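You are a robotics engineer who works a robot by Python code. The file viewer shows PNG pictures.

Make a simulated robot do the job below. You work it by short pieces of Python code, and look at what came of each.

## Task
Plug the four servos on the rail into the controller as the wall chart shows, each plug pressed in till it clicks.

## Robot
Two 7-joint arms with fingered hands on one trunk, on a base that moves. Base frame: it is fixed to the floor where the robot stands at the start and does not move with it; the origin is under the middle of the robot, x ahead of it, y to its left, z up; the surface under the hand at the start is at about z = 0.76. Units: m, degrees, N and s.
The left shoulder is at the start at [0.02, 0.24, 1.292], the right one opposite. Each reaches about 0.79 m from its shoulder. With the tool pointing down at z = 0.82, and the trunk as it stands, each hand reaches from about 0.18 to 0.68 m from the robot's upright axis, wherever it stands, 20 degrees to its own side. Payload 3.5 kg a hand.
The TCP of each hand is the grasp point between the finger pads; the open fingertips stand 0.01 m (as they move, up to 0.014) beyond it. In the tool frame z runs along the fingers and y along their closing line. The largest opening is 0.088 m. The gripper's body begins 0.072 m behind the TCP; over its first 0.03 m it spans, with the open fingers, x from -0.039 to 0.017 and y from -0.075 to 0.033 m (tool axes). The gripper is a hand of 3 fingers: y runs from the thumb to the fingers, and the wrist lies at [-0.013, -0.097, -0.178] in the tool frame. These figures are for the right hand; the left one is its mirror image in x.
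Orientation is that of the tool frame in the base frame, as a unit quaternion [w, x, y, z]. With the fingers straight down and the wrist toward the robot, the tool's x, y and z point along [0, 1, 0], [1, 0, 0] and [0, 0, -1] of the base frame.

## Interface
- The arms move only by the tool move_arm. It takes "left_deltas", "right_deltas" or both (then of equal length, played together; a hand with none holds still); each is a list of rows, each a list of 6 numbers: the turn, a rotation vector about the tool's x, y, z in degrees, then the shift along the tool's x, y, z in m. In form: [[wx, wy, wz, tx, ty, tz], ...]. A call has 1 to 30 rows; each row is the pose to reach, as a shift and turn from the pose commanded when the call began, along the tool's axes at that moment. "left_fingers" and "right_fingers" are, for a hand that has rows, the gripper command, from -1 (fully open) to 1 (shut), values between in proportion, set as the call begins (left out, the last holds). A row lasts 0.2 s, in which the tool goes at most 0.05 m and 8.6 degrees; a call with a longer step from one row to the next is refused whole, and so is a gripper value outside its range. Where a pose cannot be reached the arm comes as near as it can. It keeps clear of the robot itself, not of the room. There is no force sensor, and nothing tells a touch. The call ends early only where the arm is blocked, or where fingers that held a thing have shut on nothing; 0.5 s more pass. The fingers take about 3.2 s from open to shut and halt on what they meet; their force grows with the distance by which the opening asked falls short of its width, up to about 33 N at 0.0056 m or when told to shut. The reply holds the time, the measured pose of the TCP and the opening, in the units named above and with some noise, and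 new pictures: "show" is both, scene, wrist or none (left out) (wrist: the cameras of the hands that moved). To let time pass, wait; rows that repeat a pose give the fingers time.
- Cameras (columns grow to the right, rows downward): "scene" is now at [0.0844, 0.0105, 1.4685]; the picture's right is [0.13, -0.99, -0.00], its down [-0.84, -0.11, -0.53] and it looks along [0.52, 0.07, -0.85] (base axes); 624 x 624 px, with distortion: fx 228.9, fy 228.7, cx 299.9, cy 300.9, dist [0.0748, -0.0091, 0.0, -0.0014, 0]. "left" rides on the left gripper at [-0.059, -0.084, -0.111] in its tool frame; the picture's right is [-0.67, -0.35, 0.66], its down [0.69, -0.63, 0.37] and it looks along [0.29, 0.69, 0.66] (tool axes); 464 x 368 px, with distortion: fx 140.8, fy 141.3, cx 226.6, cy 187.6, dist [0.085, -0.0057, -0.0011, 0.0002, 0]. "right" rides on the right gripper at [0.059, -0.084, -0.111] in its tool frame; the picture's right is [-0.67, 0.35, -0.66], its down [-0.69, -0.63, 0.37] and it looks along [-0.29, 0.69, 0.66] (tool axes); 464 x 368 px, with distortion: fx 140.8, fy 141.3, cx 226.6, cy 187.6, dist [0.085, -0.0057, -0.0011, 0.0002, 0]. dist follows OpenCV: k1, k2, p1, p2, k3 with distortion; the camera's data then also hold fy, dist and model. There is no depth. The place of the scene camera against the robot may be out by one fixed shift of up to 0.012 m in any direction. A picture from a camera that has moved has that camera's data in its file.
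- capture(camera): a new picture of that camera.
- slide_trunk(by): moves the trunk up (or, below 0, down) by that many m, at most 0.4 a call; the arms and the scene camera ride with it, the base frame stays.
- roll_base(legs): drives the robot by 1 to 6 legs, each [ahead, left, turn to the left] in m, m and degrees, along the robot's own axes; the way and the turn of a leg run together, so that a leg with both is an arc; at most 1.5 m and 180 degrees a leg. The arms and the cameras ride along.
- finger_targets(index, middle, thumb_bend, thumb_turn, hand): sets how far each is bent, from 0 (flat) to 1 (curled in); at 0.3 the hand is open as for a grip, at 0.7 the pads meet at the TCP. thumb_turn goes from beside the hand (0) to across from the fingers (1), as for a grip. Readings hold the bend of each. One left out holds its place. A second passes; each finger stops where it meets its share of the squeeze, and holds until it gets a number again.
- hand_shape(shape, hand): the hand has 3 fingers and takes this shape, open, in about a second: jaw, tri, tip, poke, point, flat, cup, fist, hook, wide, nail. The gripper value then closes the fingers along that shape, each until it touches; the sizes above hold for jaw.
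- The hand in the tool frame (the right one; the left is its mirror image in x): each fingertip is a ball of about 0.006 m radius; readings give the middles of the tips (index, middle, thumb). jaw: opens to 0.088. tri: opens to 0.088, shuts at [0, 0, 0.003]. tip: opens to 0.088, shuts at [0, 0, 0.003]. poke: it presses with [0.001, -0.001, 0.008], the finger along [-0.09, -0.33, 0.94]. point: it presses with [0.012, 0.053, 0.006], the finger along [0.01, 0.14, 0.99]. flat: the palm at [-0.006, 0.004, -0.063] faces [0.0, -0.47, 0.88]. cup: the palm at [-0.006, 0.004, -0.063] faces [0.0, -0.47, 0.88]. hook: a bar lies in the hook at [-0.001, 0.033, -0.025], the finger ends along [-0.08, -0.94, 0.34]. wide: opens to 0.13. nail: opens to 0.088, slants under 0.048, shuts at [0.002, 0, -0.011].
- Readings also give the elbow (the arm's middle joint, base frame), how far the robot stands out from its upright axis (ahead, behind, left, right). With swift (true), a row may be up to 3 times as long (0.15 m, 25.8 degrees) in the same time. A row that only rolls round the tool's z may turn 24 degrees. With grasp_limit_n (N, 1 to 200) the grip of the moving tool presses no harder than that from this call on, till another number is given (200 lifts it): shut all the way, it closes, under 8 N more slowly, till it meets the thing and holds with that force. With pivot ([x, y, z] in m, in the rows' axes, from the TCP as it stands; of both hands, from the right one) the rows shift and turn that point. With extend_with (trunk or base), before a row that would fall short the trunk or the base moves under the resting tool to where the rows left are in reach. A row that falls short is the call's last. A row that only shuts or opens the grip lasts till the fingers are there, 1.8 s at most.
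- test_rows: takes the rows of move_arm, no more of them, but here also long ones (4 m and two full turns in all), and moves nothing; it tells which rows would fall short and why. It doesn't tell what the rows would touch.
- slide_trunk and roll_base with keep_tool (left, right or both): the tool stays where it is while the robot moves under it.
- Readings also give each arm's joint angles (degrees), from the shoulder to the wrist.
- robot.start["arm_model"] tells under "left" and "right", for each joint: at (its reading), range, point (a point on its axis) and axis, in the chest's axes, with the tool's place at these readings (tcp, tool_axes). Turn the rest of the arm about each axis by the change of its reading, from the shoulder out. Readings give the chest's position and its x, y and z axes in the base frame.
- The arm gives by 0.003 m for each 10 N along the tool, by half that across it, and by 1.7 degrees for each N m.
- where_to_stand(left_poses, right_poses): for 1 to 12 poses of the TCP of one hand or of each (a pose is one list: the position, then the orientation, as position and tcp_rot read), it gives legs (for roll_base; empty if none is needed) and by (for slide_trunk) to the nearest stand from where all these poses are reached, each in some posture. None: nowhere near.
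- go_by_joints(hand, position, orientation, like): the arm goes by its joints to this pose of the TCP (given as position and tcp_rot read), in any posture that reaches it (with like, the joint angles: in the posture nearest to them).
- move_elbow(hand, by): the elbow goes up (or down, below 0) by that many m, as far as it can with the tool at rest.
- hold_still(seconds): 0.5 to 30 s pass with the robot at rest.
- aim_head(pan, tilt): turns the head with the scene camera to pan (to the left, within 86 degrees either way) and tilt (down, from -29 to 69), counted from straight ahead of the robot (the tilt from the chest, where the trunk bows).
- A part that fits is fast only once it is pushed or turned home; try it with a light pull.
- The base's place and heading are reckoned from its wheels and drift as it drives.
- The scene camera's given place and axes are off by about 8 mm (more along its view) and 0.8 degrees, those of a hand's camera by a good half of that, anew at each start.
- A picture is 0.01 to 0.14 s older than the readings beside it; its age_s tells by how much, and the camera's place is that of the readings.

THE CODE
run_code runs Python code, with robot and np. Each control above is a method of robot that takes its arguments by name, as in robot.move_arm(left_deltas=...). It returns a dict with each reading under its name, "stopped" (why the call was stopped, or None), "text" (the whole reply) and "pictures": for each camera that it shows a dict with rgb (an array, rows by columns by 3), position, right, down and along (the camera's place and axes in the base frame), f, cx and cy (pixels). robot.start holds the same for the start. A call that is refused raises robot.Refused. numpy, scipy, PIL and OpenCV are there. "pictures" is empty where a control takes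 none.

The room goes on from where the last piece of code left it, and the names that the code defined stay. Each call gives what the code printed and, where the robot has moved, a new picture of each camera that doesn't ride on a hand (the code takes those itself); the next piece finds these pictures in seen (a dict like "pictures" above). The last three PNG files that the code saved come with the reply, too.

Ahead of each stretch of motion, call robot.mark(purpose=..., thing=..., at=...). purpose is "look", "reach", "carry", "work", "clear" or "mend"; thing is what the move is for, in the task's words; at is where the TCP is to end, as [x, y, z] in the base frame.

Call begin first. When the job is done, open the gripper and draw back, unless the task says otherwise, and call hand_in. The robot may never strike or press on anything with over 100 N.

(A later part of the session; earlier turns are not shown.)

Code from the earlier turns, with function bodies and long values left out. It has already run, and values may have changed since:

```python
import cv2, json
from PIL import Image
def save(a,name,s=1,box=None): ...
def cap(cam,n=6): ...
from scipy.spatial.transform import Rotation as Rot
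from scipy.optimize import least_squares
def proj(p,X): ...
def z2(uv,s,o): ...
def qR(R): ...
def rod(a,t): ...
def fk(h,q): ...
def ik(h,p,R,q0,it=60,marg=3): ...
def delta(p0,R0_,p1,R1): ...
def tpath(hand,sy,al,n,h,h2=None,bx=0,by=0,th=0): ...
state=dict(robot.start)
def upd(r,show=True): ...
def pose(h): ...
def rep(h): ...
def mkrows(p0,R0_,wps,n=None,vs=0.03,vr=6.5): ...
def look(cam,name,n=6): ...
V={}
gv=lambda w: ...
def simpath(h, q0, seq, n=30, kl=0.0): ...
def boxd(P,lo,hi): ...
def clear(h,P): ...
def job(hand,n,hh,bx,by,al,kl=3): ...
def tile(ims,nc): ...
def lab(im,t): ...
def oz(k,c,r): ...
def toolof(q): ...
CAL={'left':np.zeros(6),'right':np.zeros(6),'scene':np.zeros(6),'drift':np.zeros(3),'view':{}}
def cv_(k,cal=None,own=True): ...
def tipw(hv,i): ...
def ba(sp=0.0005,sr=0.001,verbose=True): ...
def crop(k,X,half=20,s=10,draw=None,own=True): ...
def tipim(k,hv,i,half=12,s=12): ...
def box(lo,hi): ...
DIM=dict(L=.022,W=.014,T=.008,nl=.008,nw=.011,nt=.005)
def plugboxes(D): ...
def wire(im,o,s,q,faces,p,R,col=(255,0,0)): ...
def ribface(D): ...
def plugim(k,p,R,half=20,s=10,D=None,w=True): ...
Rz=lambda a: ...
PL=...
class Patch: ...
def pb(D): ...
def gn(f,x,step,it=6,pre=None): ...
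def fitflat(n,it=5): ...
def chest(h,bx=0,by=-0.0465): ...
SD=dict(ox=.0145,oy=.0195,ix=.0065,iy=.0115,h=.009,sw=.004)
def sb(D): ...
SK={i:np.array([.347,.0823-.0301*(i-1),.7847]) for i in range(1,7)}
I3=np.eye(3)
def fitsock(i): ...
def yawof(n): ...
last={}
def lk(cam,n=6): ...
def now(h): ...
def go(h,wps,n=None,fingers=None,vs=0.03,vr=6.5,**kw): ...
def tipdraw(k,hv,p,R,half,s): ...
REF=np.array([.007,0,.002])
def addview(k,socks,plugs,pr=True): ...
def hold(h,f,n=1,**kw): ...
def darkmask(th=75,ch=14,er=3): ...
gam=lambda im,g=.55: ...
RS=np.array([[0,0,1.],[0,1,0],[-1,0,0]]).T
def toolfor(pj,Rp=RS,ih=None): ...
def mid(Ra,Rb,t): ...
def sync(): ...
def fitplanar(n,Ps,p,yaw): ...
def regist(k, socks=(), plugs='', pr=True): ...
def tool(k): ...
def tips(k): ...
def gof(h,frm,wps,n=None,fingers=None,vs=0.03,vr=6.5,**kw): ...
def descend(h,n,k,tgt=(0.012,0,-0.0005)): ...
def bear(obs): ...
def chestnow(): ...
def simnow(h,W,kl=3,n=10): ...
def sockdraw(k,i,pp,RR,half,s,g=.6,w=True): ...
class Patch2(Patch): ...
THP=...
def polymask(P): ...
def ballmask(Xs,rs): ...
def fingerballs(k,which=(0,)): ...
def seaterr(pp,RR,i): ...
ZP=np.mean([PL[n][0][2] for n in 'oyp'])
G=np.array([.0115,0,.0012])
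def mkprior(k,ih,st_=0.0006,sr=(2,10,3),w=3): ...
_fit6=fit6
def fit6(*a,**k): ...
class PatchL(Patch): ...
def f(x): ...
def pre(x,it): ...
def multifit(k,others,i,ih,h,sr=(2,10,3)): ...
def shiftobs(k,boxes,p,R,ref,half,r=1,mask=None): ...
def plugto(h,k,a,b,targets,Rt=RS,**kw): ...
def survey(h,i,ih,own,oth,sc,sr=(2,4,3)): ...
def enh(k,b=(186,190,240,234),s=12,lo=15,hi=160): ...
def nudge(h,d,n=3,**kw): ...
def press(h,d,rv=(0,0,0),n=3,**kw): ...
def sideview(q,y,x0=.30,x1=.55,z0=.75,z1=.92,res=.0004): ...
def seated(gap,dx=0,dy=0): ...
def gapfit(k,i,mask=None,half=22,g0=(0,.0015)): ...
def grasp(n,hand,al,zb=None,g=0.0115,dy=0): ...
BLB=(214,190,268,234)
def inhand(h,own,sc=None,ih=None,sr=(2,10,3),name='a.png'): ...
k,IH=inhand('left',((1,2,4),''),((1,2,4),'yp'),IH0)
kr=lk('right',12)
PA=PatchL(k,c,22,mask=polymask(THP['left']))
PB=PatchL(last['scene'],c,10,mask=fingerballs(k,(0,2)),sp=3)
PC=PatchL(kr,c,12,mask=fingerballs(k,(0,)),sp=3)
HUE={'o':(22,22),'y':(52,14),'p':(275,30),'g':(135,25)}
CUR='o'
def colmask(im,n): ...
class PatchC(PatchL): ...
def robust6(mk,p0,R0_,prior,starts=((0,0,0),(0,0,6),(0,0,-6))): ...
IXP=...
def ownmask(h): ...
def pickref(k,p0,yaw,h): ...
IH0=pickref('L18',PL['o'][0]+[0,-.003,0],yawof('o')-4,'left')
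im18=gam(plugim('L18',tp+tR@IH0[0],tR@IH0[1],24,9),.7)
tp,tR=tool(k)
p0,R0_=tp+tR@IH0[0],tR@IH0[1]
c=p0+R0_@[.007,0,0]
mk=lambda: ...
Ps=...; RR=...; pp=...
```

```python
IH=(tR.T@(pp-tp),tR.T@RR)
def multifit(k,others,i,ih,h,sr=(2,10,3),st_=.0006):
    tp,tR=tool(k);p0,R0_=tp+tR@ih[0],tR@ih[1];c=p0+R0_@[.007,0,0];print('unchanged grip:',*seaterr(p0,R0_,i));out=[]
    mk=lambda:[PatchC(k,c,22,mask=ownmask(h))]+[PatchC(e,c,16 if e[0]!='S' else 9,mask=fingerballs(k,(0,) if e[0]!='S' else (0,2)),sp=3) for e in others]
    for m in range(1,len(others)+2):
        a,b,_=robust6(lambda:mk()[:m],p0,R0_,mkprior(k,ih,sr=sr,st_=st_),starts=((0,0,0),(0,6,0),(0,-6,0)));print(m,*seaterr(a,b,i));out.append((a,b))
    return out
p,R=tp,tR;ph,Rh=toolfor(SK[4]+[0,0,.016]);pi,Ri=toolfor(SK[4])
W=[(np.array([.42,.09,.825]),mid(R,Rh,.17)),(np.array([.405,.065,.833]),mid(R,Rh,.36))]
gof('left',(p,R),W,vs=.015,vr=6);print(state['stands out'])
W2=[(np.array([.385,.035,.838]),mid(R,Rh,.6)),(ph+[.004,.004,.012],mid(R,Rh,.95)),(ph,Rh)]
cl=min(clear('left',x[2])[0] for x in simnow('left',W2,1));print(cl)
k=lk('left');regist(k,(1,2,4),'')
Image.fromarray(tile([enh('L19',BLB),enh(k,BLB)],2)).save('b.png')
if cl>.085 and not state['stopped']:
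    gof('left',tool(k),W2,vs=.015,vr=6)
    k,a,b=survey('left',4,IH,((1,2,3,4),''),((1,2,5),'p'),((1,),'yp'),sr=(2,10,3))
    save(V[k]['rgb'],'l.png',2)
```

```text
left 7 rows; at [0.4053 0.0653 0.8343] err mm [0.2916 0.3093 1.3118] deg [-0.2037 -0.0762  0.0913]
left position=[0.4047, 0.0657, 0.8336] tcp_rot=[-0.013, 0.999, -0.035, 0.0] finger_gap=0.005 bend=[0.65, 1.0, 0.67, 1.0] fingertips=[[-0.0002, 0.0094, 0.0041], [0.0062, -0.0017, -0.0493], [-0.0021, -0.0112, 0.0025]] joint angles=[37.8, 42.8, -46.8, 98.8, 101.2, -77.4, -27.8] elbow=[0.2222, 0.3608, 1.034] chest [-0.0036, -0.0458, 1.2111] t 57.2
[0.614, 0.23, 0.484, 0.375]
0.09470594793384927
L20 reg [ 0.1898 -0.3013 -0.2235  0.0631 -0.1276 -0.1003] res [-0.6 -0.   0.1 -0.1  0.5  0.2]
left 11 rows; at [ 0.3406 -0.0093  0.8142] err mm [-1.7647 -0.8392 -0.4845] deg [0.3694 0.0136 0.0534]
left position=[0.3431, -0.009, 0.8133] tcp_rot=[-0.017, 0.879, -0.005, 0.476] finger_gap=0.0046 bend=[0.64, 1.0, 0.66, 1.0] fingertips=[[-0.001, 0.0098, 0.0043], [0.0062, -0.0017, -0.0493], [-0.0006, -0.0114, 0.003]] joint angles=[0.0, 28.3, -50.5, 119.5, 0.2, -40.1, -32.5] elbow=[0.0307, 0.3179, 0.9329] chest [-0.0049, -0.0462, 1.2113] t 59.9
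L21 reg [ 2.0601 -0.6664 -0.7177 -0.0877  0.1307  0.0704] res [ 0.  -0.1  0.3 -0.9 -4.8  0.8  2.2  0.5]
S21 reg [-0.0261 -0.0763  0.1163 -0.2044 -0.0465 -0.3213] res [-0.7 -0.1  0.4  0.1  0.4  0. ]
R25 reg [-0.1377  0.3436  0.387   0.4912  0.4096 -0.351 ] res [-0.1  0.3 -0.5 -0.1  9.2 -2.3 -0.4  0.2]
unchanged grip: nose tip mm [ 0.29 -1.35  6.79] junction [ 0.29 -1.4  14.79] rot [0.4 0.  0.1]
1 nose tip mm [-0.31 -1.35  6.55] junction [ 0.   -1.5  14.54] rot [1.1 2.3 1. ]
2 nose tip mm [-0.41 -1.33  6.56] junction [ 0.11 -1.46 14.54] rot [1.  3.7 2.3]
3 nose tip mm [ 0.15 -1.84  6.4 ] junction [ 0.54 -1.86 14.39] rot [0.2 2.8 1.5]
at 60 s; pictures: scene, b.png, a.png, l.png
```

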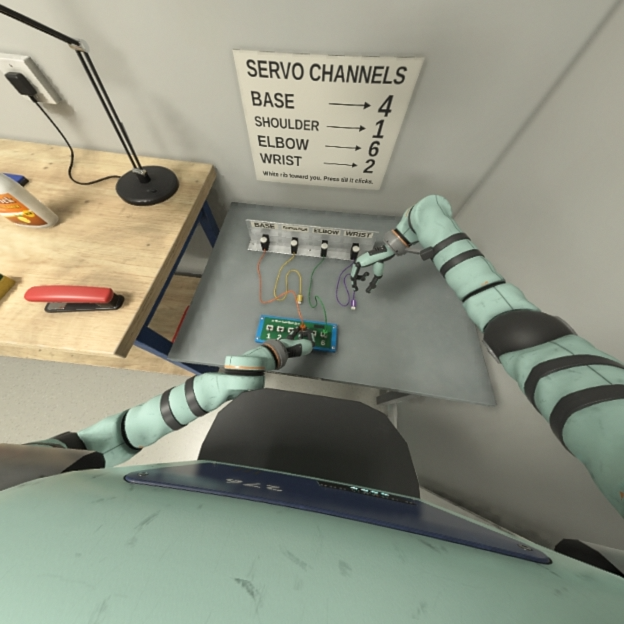

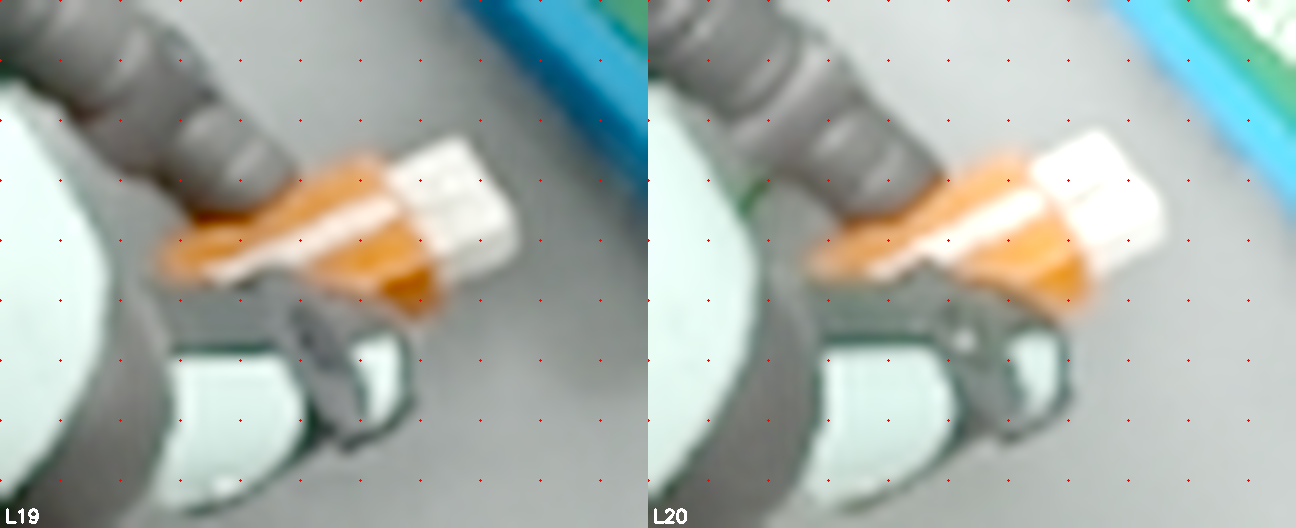

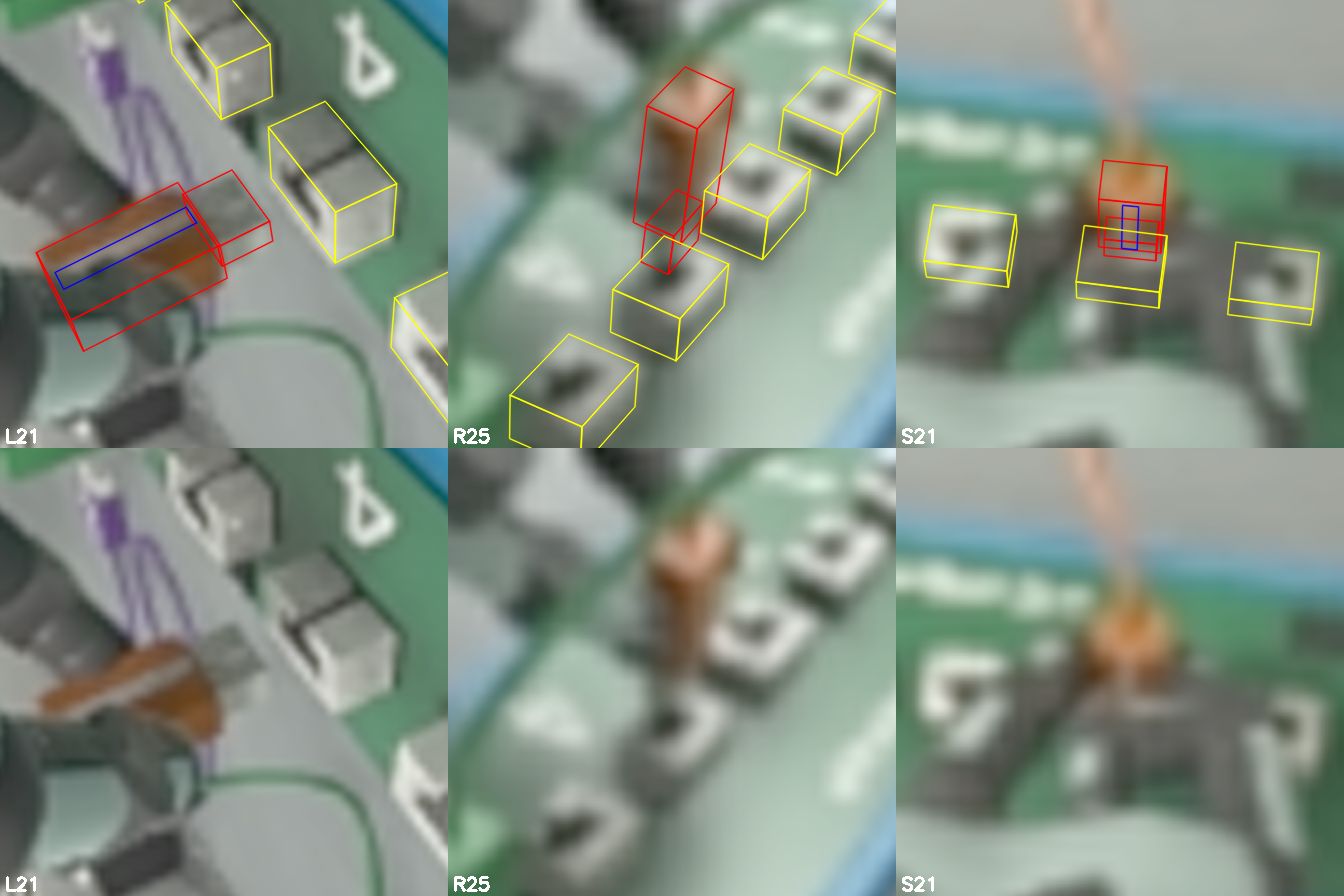

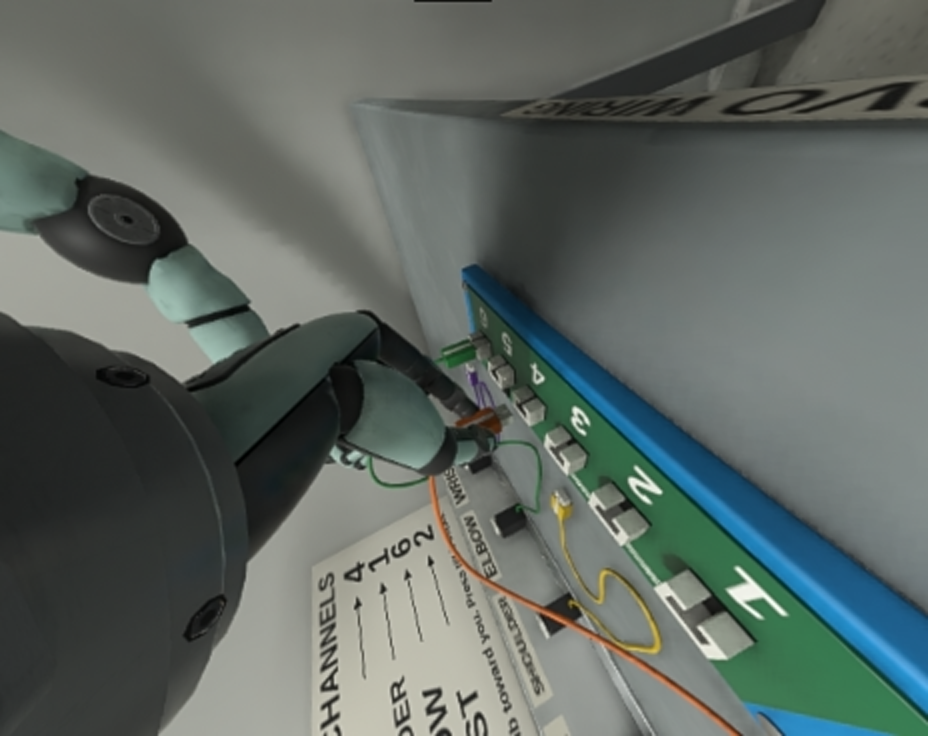

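```python
SK[3]=(SK[2]+SK[4])/2;SK[5]=(SK[4]+SK[6])/2
def regist(k,socks=(),plugs='',pr=True):
    CAL['view'].pop(k,None);sg=np.r_[[.001]*3,[.0015]*3]
    for rnd in range(2):
        X=[];U=[];q=cv_(k)
        hs=lambda c,r:int(np.clip(np.abs(proj(q,c+r*np.array([[1,1,0],[1,-1,0],[-1,1,0],[-1,-1,0],[0,0,-1.3],[0,0,1]]))-proj(q,c)).max()+4,10,42))
        for i in socks: X.append(SK[i]+[0,0,-.003]);U.append(shiftobs(k,sb(SD),SK[i],I3,np.array([0,0,-.003]),hs(SK[i],.009))[0])
        for n in plugs: X.append(PL[n][0]+PL[n][1]@REF);U.append(shiftobs(k,pb(DIM),*PL[n],REF,hs(X[-1],.014),2)[0])
        def f(w):
            CAL['view'][k]=w;return np.r_[((proj(cv_(k),X)-U)/.15).ravel(),w/sg]
        s=least_squares(f,np.zeros(6),x_scale=.001,loss='soft_l1');CAL['view'][k]=s.x
    if pr:print(k,'reg',(s.x*1000).round(1),'res',f(s.x)[:-6].round(1))
regist('L21',(1,2,3,4,5),'y');regist('R25',(1,2,3),'p');regist('S21',(1,2),'p')
a,b=multifit('L21',['R25','S21'],4,IH,'left')[-1]
Image.fromarray(tile([sockdraw(v,4,a,b,h_,s,w=w) for w in(1,0) for v,h_,s in(('L21',28,8),('R25',16,14),('S21',16,14))],3)).save('a.png')
```

```text
L21 reg [ 2.1 -0.8 -0.7  1.6  1.  -0.3] res [-0.4  0.3 -0.2 -0.  -0.1 -0.5  1.1  1.3 -0.1 -0.8  0.9 -0.3]
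R25 reg [-0.3  0.3  0.4  0.4  0.2 -0.2] res [ 0.6 -0.1 -0.1  0.2 -0.3 -0.3 -0.1 -0. ]
S21 reg [ 0.  -0.1  0.2 -0.2 -0.1 -0.2] res [-0.5  0.3  0.3 -0.5  0.2  0.1]
unchanged grip: nose tip mm [ 0.29 -1.43  6.55] junction [ 0.3  -1.49 14.55] rot [0.5 0.1 0. ]
1 nose tip mm [-0.25 -1.38  6.46] junction [-0.15 -1.41 14.46] rot [0.3 0.7 4.6]
2 nose tip mm [-1.27 -0.95  6.5 ] junction [-0.43 -1.22 14.45] rot [2.  6.  1.9]
3 nose tip mm [-0.85 -1.41  6.31] junction [-0.21 -1.53 14.28] rot [0.9 4.6 1.5]
at 60 s; pictures: a.png
```

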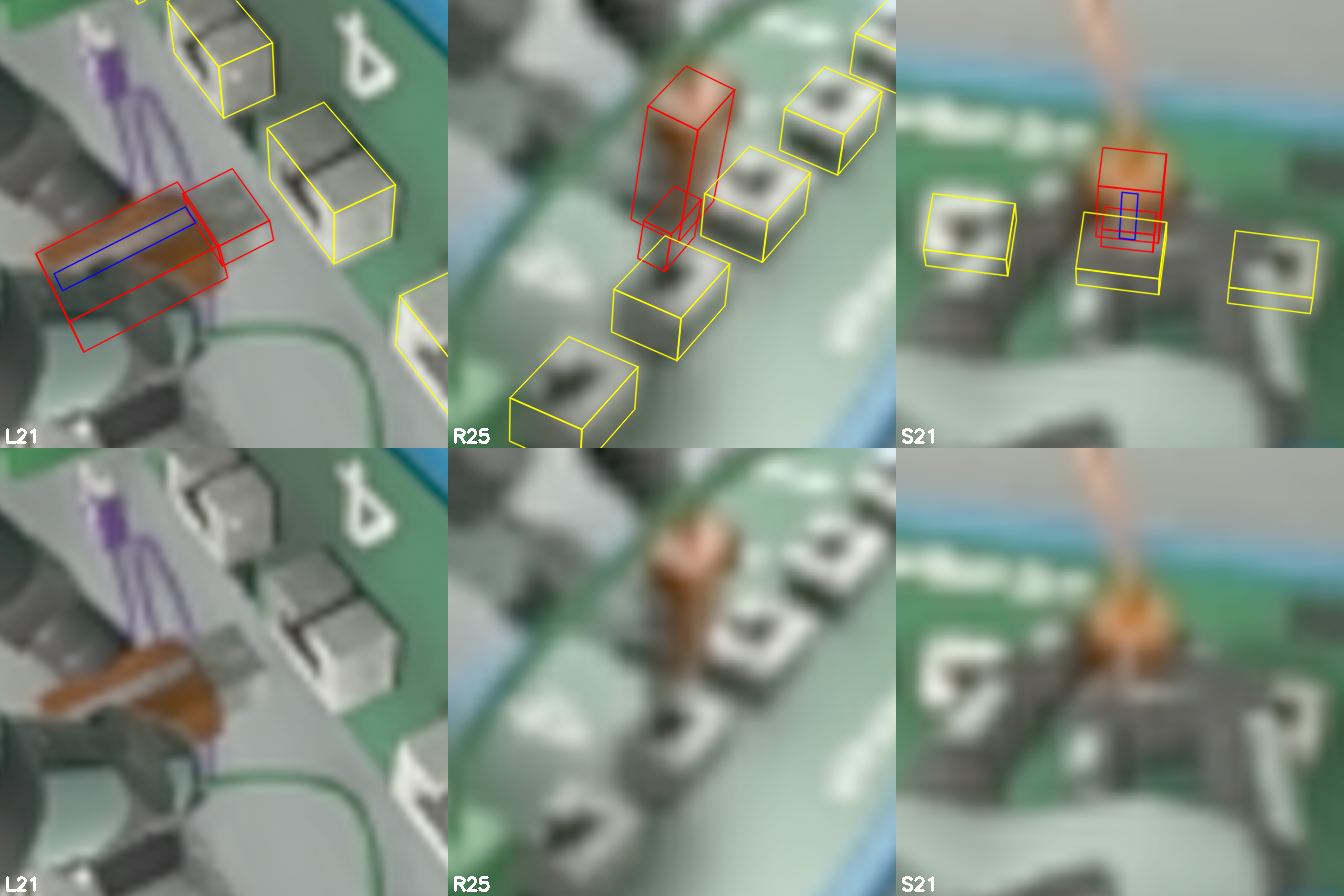

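```python
b=Rot.from_rotvec(np.radians([.8,3.5,1.8])).as_matrix()@RS;a=SK[4]+np.array([-.0005,-.00135,.0064])+b@[.008,0,0]
robot.mark(purpose='work',thing='plug of the base servo into channel 4',at=[float(v) for v in toolfor(SK[4])[0]])
r,IH=plugto('left','L21',a,b,[SK[4]+[0,0,.008+.0015]],n=3)
LM=(((1,2,3),'y'),((1,2),'p'),((1,2),'p'))
k,a,b=survey('left',4,IH,*LM)
```

```text
left 3 rows; at [ 0.3422 -0.0079  0.8085] err mm [0.428  0.3406 0.425 ] deg [-0.0853  0.2429  0.0796]
left position=[0.3413, -0.0062, 0.8075] tcp_rot=[-0.003, 0.866, -0.014, 0.499] finger_gap=0.0063 bend=[0.66, 1.0, 0.66, 1.0] fingertips=[[-0.0006, 0.0088, 0.0036], [0.0062, -0.0017, -0.0493], [-0.0006, -0.0114, 0.003]] joint angles=[-1.0, 29.3, -50.6, 117.4, -4.5, -32.6, -34.1] elbow=[0.0222, 0.3229, 0.9339] chest [-0.0049, -0.046, 1.2113] t 60.8
L22 reg [ 0.  -0.3 -0.6  0.7  1.7 -0.4] res [-0.3  0.2  0.   0.   0.  -0.1  1.  -0.7]
S22 reg [-0.  -0.1  0.3 -0.2 -0.1 -0.2] res [-0.5  0.1  0.2 -0.1  0.3 -0. ]
R26 reg [-0.2  0.4  0.3  0.3  0.1 -0.2] res [ 0.3 -0.  -0.1 -0.1 -0.1 -0.1]
unchanged grip: nose tip mm [ 0.28 -0.06  1.02] junction [ 0.33 -0.06  9.02] rot [-0.   0.3  0.1]
1 nose tip mm [ 0.96 -0.04  1.29] junction [ 0.77 -0.25  9.28] rot [ 1.5 -1.4  1.3]
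2 nose tip mm [0.15 0.37 1.47] junction [0.08 0.17 9.47] rot [ 1.4 -0.5  0.3]
3 nose tip mm [0.44 0.18 1.34] junction [0.23 0.13 9.34] rot [ 0.4 -1.5  1.6]
at 61 s; pictures: scene, a.png
```

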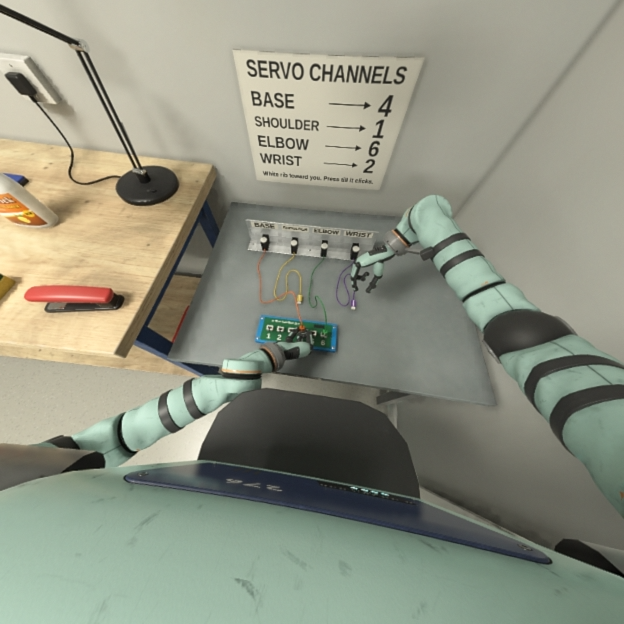

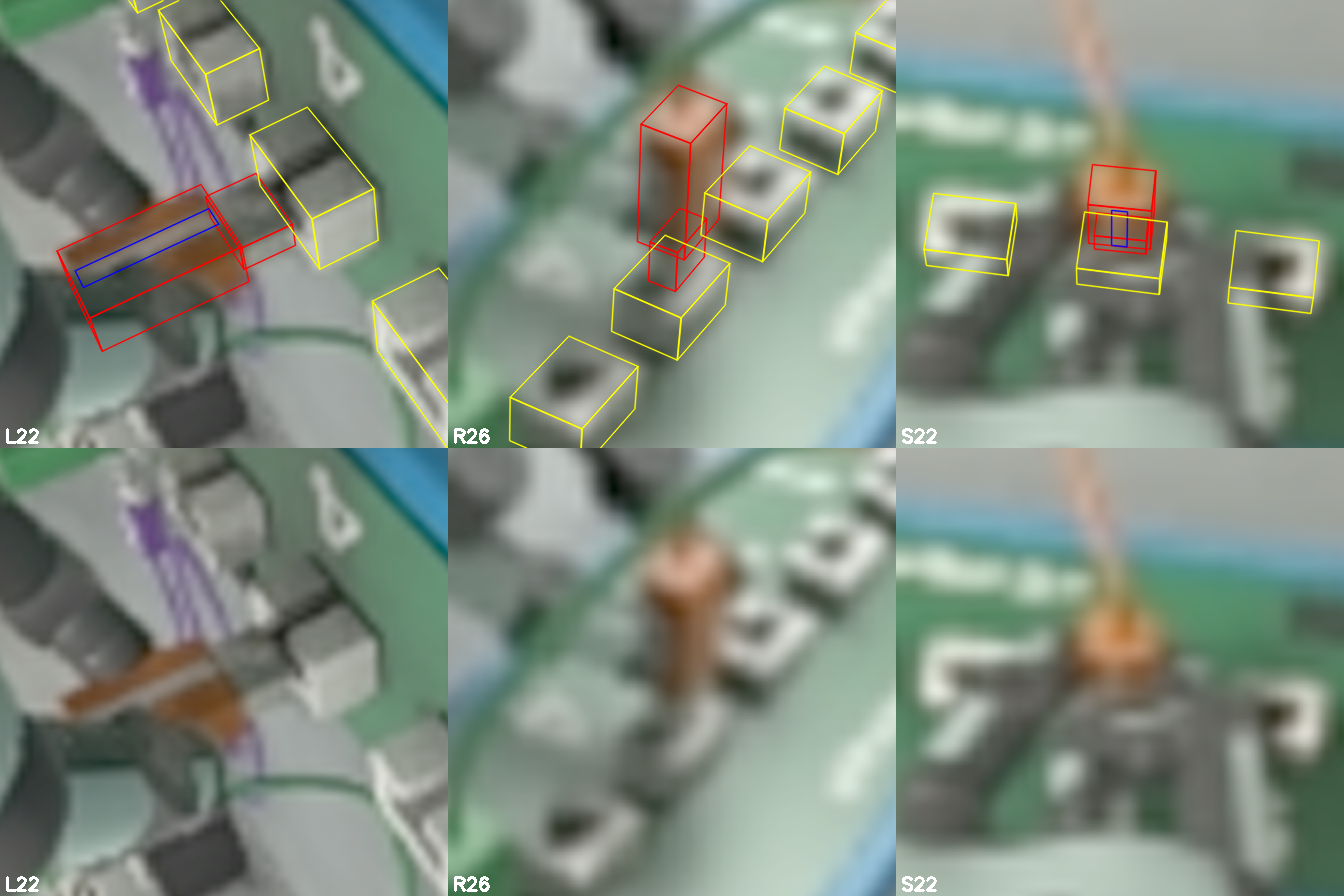

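```python
tp,tR=tool(k);IH=(tR.T@(a-tp),tR.T@b)
press('left',[-.0003,.0007,-.007],(-2.5,0,0),n=4)
k0=k;k,a,b=survey('left',4,IH,*LM,sr=(2,5,5))
BL2=(222,188,276,232)
Image.fromarray(tile([enh(k0,BL2),enh(k,BL2)],2)).save('b.png')
```

```text
left 4 rows; at [ 0.3406 -0.0059  0.8035] err mm [-1.3377  1.2852  2.0249] deg [-0.0288 -0.2794 -0.0312]
left position=[0.3408, -0.0061, 0.8023] tcp_rot=[0.016, 0.865, -0.003, 0.502] finger_gap=0.006 bend=[0.65, 1.0, 0.66, 1.0] fingertips=[[0.0007, 0.0092, 0.0045], [0.0062, -0.0017, -0.0493], [0.0001, -0.0098, 0.0014]] joint angles=[-2.1, 29.3, -49.8, 115.5, -6.6, -27.1, -34.0] elbow=[0.0185, 0.3251, 0.935] chest [-0.0053, -0.0471, 1.2112] t 62.1
L23 reg [ 0.3 -1.8 -1.1  1.1  1.6 -0.1] res [-0.7  0.1  0.4  0.2  0.  -0.4  1.5 -0.2]
S23 reg [-0.  -0.1  0.2 -0.3 -0.2  0.1] res [-0.3  0.5  0.1 -0.3  0.3 -0.2]
R27 reg [-0.7  0.7 -0.1  0.3  0.4 -1.5] res [ 0.8  0.1  0.2  0.  -0.7 -0.2]
unchanged grip: nose tip mm [-0.74 -0.14 -4.13] junction [-0.99  0.15  3.86] rot [-2.1 -1.8  1.6]
1 nose tip mm [ 2.81 -2.   -1.38] junction [ 0.94 -1.16  6.35] rot [ -6.3 -13.5   1.4]
2 nose tip mm [ 1.45 -1.15 -1.74] junction [ 0.61 -0.9   6.21] rot [-1.8 -6.   0.8]
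3 nose tip mm [ 1.7  -1.51 -2.12] junction [ 0.67 -1.03  5.8 ] rot [-3.7 -7.3  2.8]
at 62 s; pictures: scene, a.png, b.png
```

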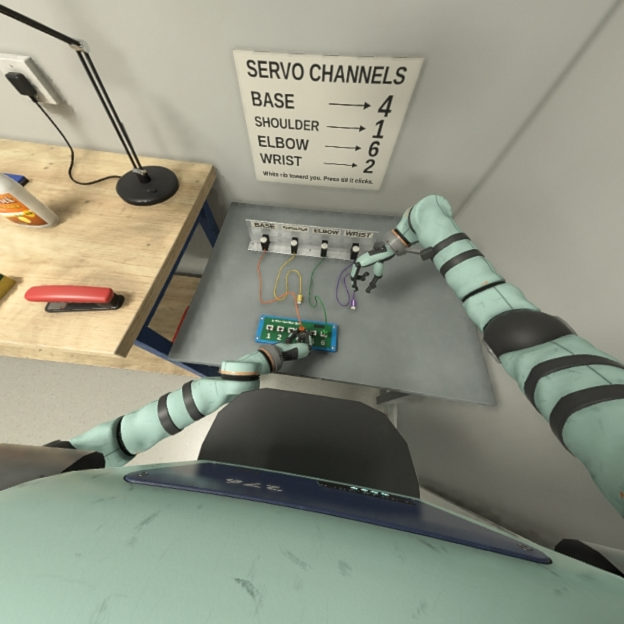

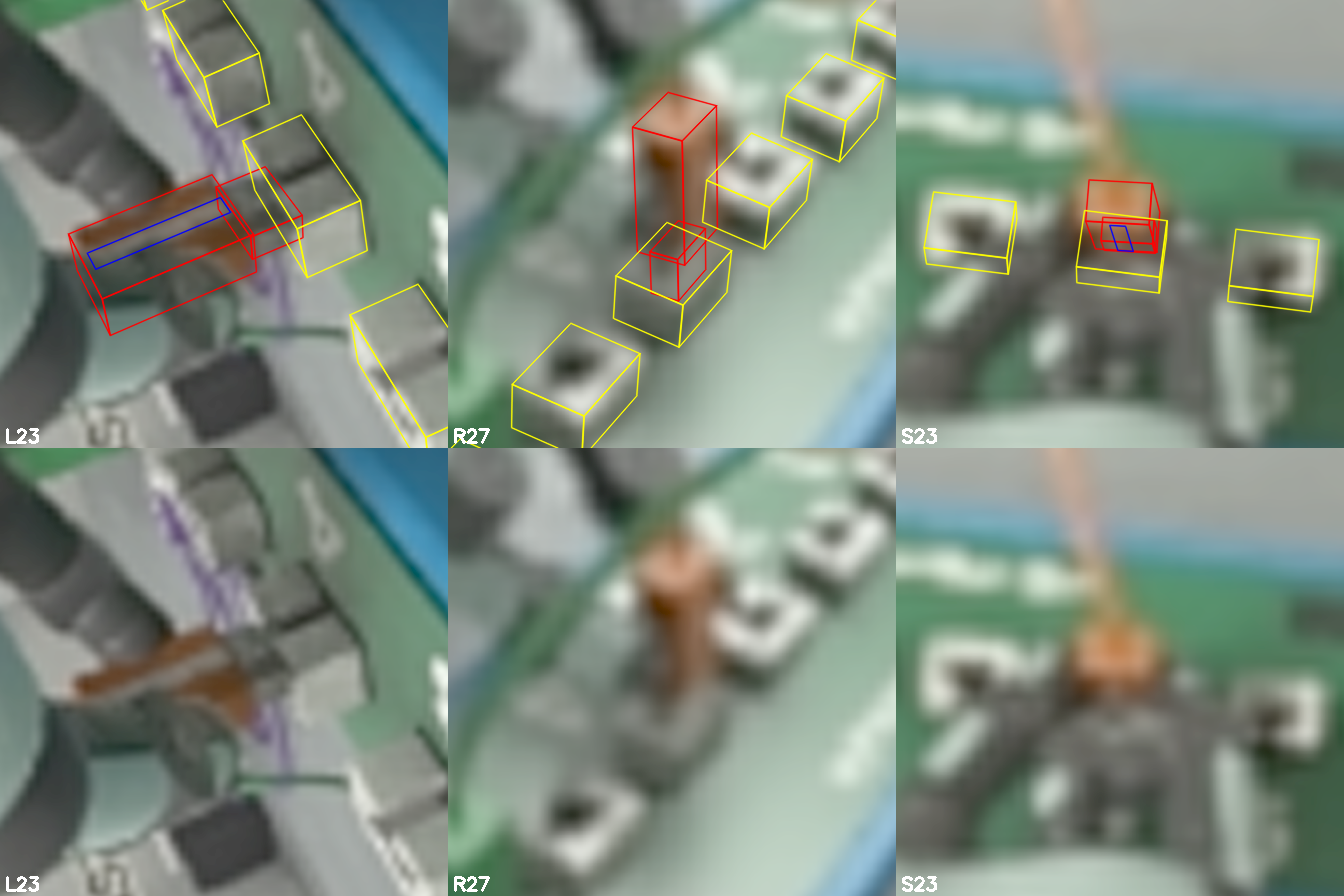

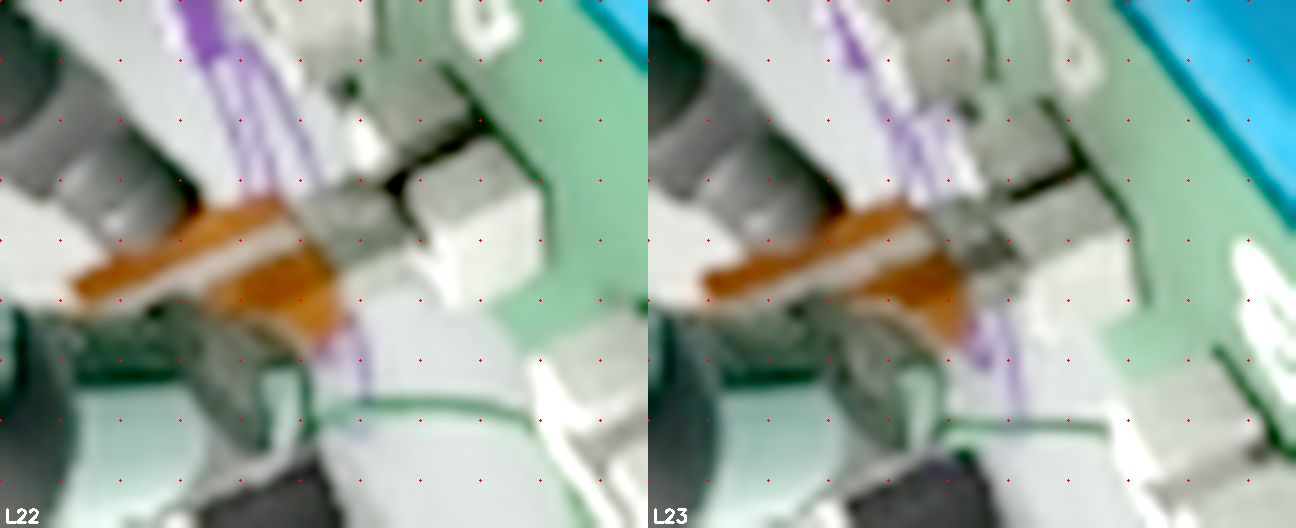

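```python
tp,tR=tool(k);IH=(tR.T@(a-tp),tR.T@b)
press('left',[.001,0,-.0035],(0,2,0),n=3)
k0=k;k,a,b=survey('left',4,IH,*LM,sr=(2,4,4))
Image.fromarray(tile([enh(k0,BL2),enh(k,BL2)],2)).save('b.png')
```

```text
left 3 rows; at [ 0.3416 -0.0075  0.8018] err mm [-0.008  -1.6168  1.7327] deg [-0.2378 -0.1319 -0.0896]
left position=[0.3413, -0.0077, 0.7996] tcp_rot=[0.018, 0.873, -0.002, 0.488] finger_gap=0.0048 bend=[0.65, 1.0, 0.67, 1.0] fingertips=[[0.0007, 0.0092, 0.0045], [0.0062, -0.0017, -0.0493], [0.0001, -0.0098, 0.0014]] joint angles=[-0.7, 29.9, -50.3, 115.6, -3.7, -28.9, -33.0] elbow=[0.0263, 0.3228, 0.9353] chest [-0.0057, -0.0472, 1.2112] t 63.1
L24 reg [ 0.1 -0.5 -1.2  0.9  1.7 -0.6] res [-0.5  0.1  0.3  0.4  0.1 -0.4  0.9 -0.6]
S24 reg [-0.  -0.1  0.3 -0.2 -0.2 -0.1] res [ 0.   0.4 -0.3 -0.4  0.4 -0.1]
R28 reg [-0.6  0.6  0.   0.4  0.4 -1.9] res [ 1.2 -0.7  0.2  0.8 -0.8 -0.2]
unchanged grip: nose tip mm [ 1.82 -2.02 -4.19] junction [ 1.05 -1.5   3.76] rot [-3.9 -5.5  2.8]
1 nose tip mm [ 4.07 -3.33 -2.87] junction [ 2.39 -2.47  4.91] rot [ -6.4 -12.    2.3]
2 nose tip mm [ 0.87 -1.13 -3.4 ] junction [ 0.64 -1.23  4.6 ] rot [ 0.6 -1.7  0.6]
3 nose tip mm [ 1.3  -1.38 -3.74] junction [ 0.85 -1.28  4.25] rot [-0.8 -3.2  0.9]
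at 63 s; pictures: scene, a.png, b.png
```

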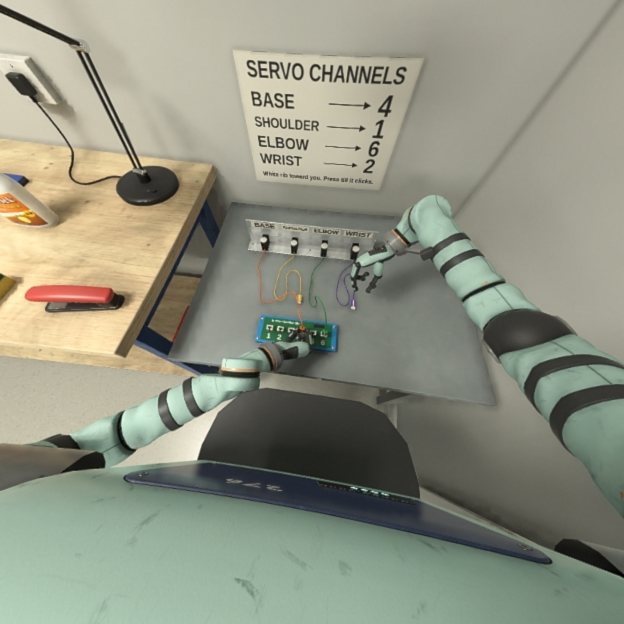

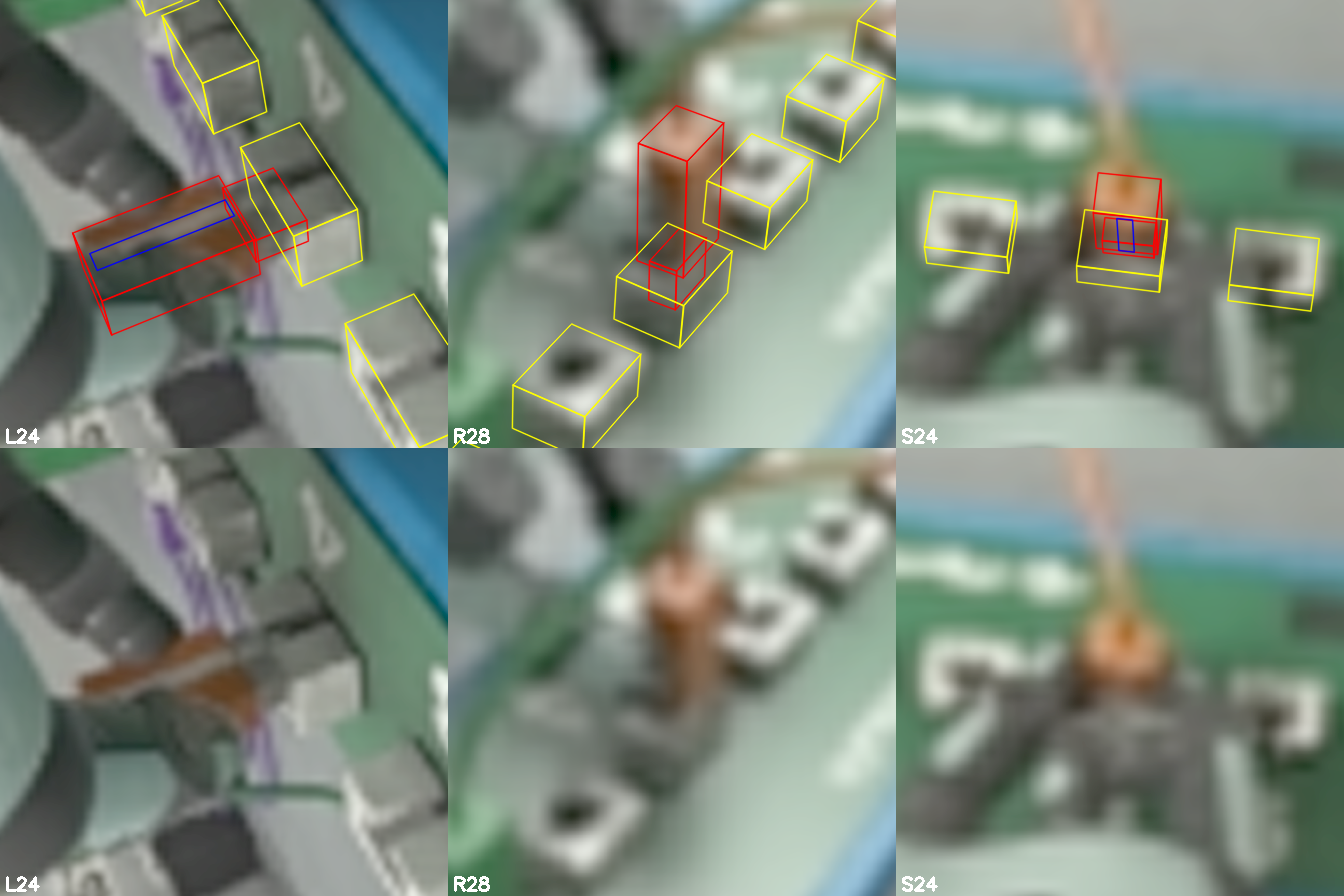

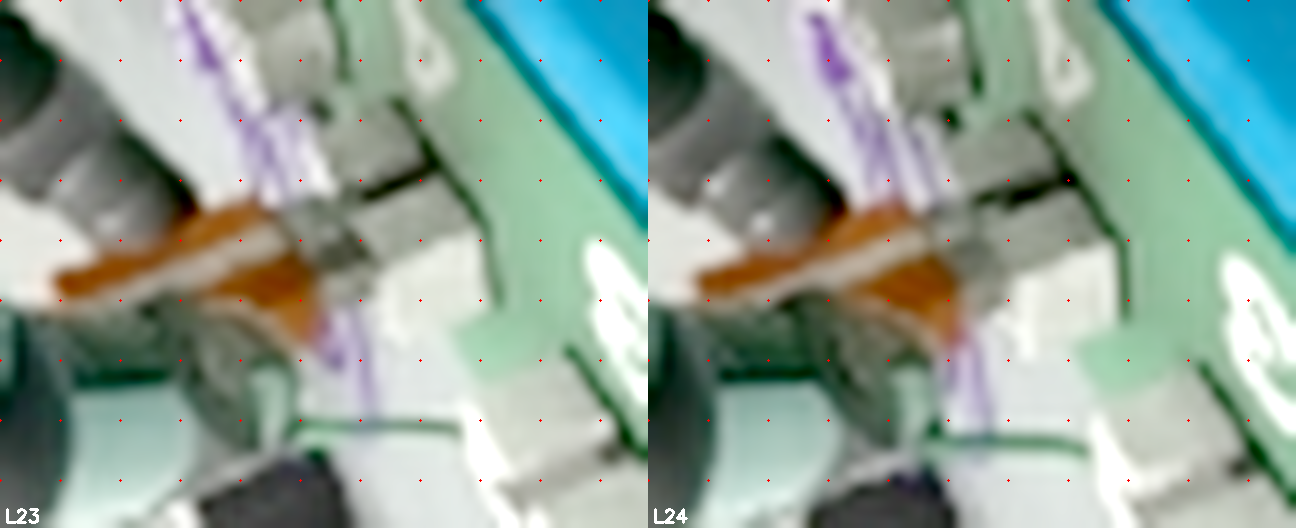

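```python
press('left',[0,.0004,-.007],n=4)
k0=k;k=lk('left',12);regist(k,(1,2,3),'');kr=lk('right',12)
P=gapfit(k,4,ownmask('left'))
c=np.round(proj(cv_('R28'),SK[4]+[0,0,.012])).astype(int);br=(c[0]-13,c[1]-11,c[0]+14,c[1]+11)
Image.fromarray(tile([enh(k0,BL2),enh(k,BL2),enh('R28',br,24,30,220),enh(kr,br,24,30,220)],2)).save('b.png')
```

```text
left 4 rows; at [ 0.3423 -0.0077  0.7964] err mm [ 0.6377 -0.6447  1.5726] deg [-0.0614  0.0558  0.0283]
left position=[0.3409, -0.006, 0.7952] tcp_rot=[0.019, 0.872, -0.003, 0.488] finger_gap=0.0048 bend=[0.65, 1.0, 0.67, 1.0] fingertips=[[0.0007, 0.0092, 0.0045], [0.0062, -0.0017, -0.0493], [0.0001, -0.0098, 0.0014]] joint angles=[-1.0, 29.7, -50.3, 114.5, -4.5, -27.4, -33.2] elbow=[0.0256, 0.3249, 0.9378] chest [-0.0058, -0.0467, 1.213] t 64.0
L25 reg [-0.5 -0.  -0.9  0.5  0.2 -0.2] res [-0.3  0.2  0.2  0.1  0.2 -0.4]
L25 shift,gap,side mm [ 0.68  0.36  1.05 -0.01] sd [0.11 0.17 0.32 0.16] 1.12
L25 shift,gap,side mm [ 0.67  0.35  1.   -0.02] sd [0.12 0.16 0.31 0.16] 1.13
at 64 s; pictures: scene, b.png
```

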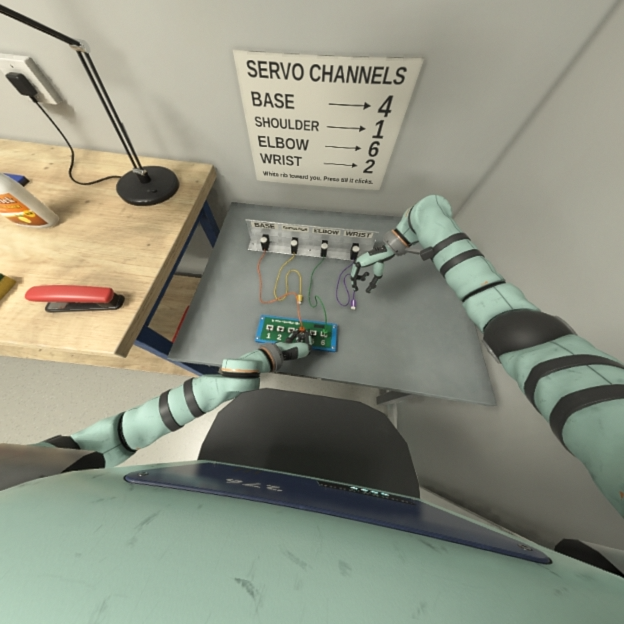

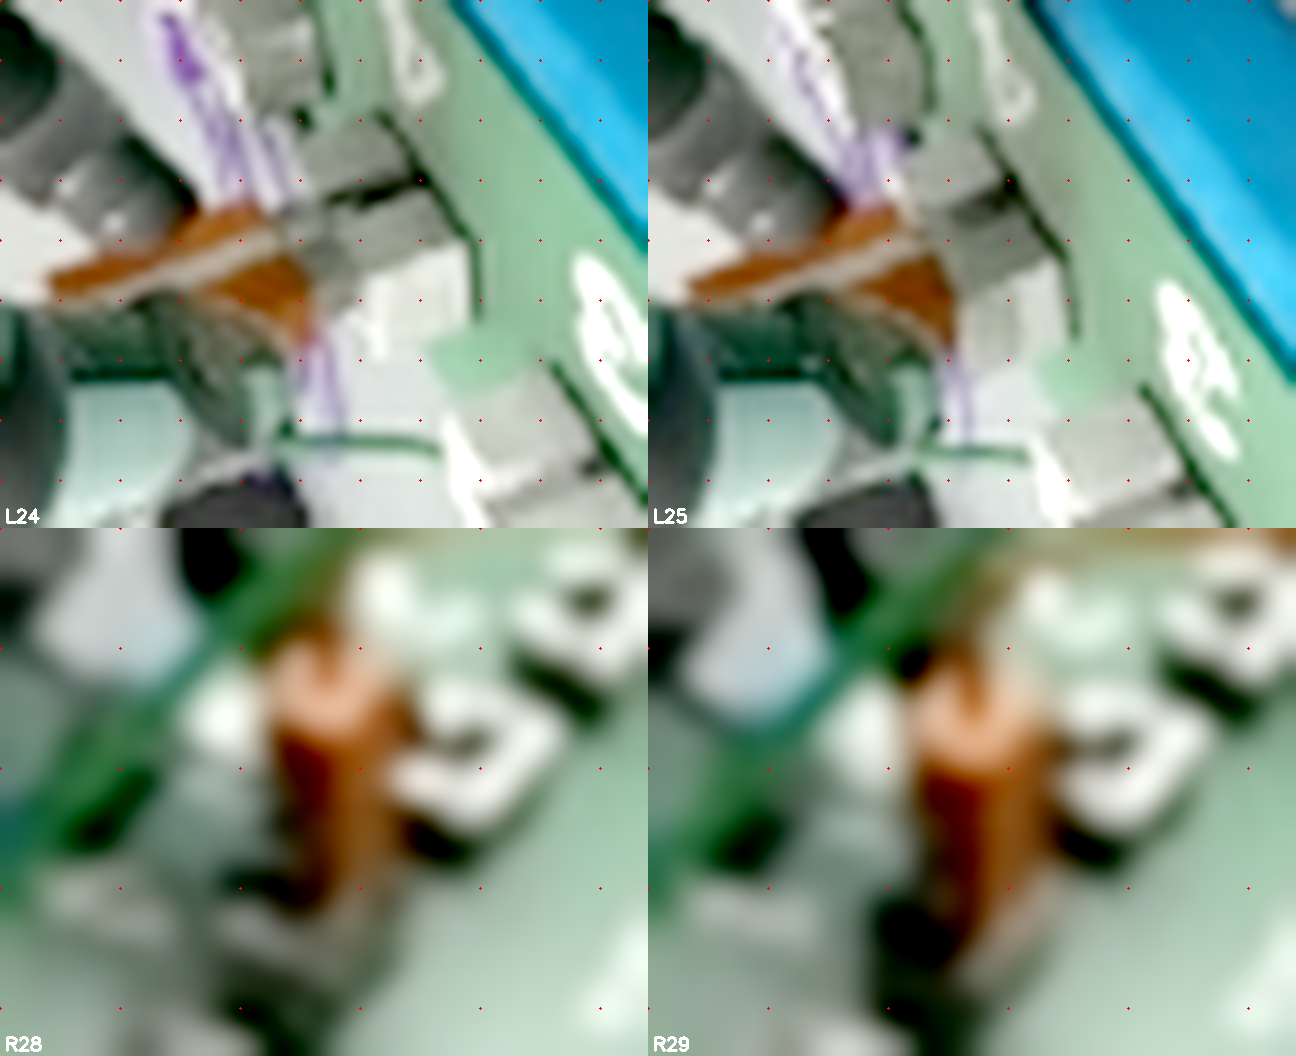

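```python
press('left',[0,0,-.0025],n=2)
k0=k;k=lk('left',12);regist(k,(1,2,3),'');kr0=kr;kr=lk('right',12)
P=gapfit(k,4,ownmask('left'))
Image.fromarray(tile([enh(k0,BL2),enh(k,BL2),enh(kr0,br,24,30,220),enh(kr,br,24,30,220)],2)).save('b.png')
```

```text
left 2 rows; at [ 0.3414 -0.0062  0.7953] err mm [-0.8689  1.5596  1.3683] deg [-0.1001 -0.1467  0.078 ]
left position=[0.3412, -0.0062, 0.7949] tcp_rot=[0.019, 0.872, -0.003, 0.488] finger_gap=0.0048 bend=[0.65, 1.0, 0.67, 1.0] fingertips=[[0.0007, 0.0092, 0.0045], [0.0062, -0.0017, -0.0493], [0.0007, -0.0103, 0.0016]] joint angles=[-1.0, 29.6, -50.2, 114.2, -4.8, -27.1, -33.3] elbow=[0.024, 0.3222, 0.9374] chest [-0.0061, -0.0467, 1.2129] t 64.5
L26 reg [ 0.3 -1.5 -0.9  0.8  0.2 -0.4] res [-0.6  0.1  0.2  0.1  0.7 -0.4]
L26 shift,gap,side mm [-0.18 -0.27 -0.75  1.16] sd [0.14 0.19 0.26 0.19] 1.01
L26 shift,gap,side mm [-0.14 -0.3  -0.78  1.09] sd [0.13 0.19 0.27 0.18] 1.01
at 65 s; pictures: scene, b.png
```

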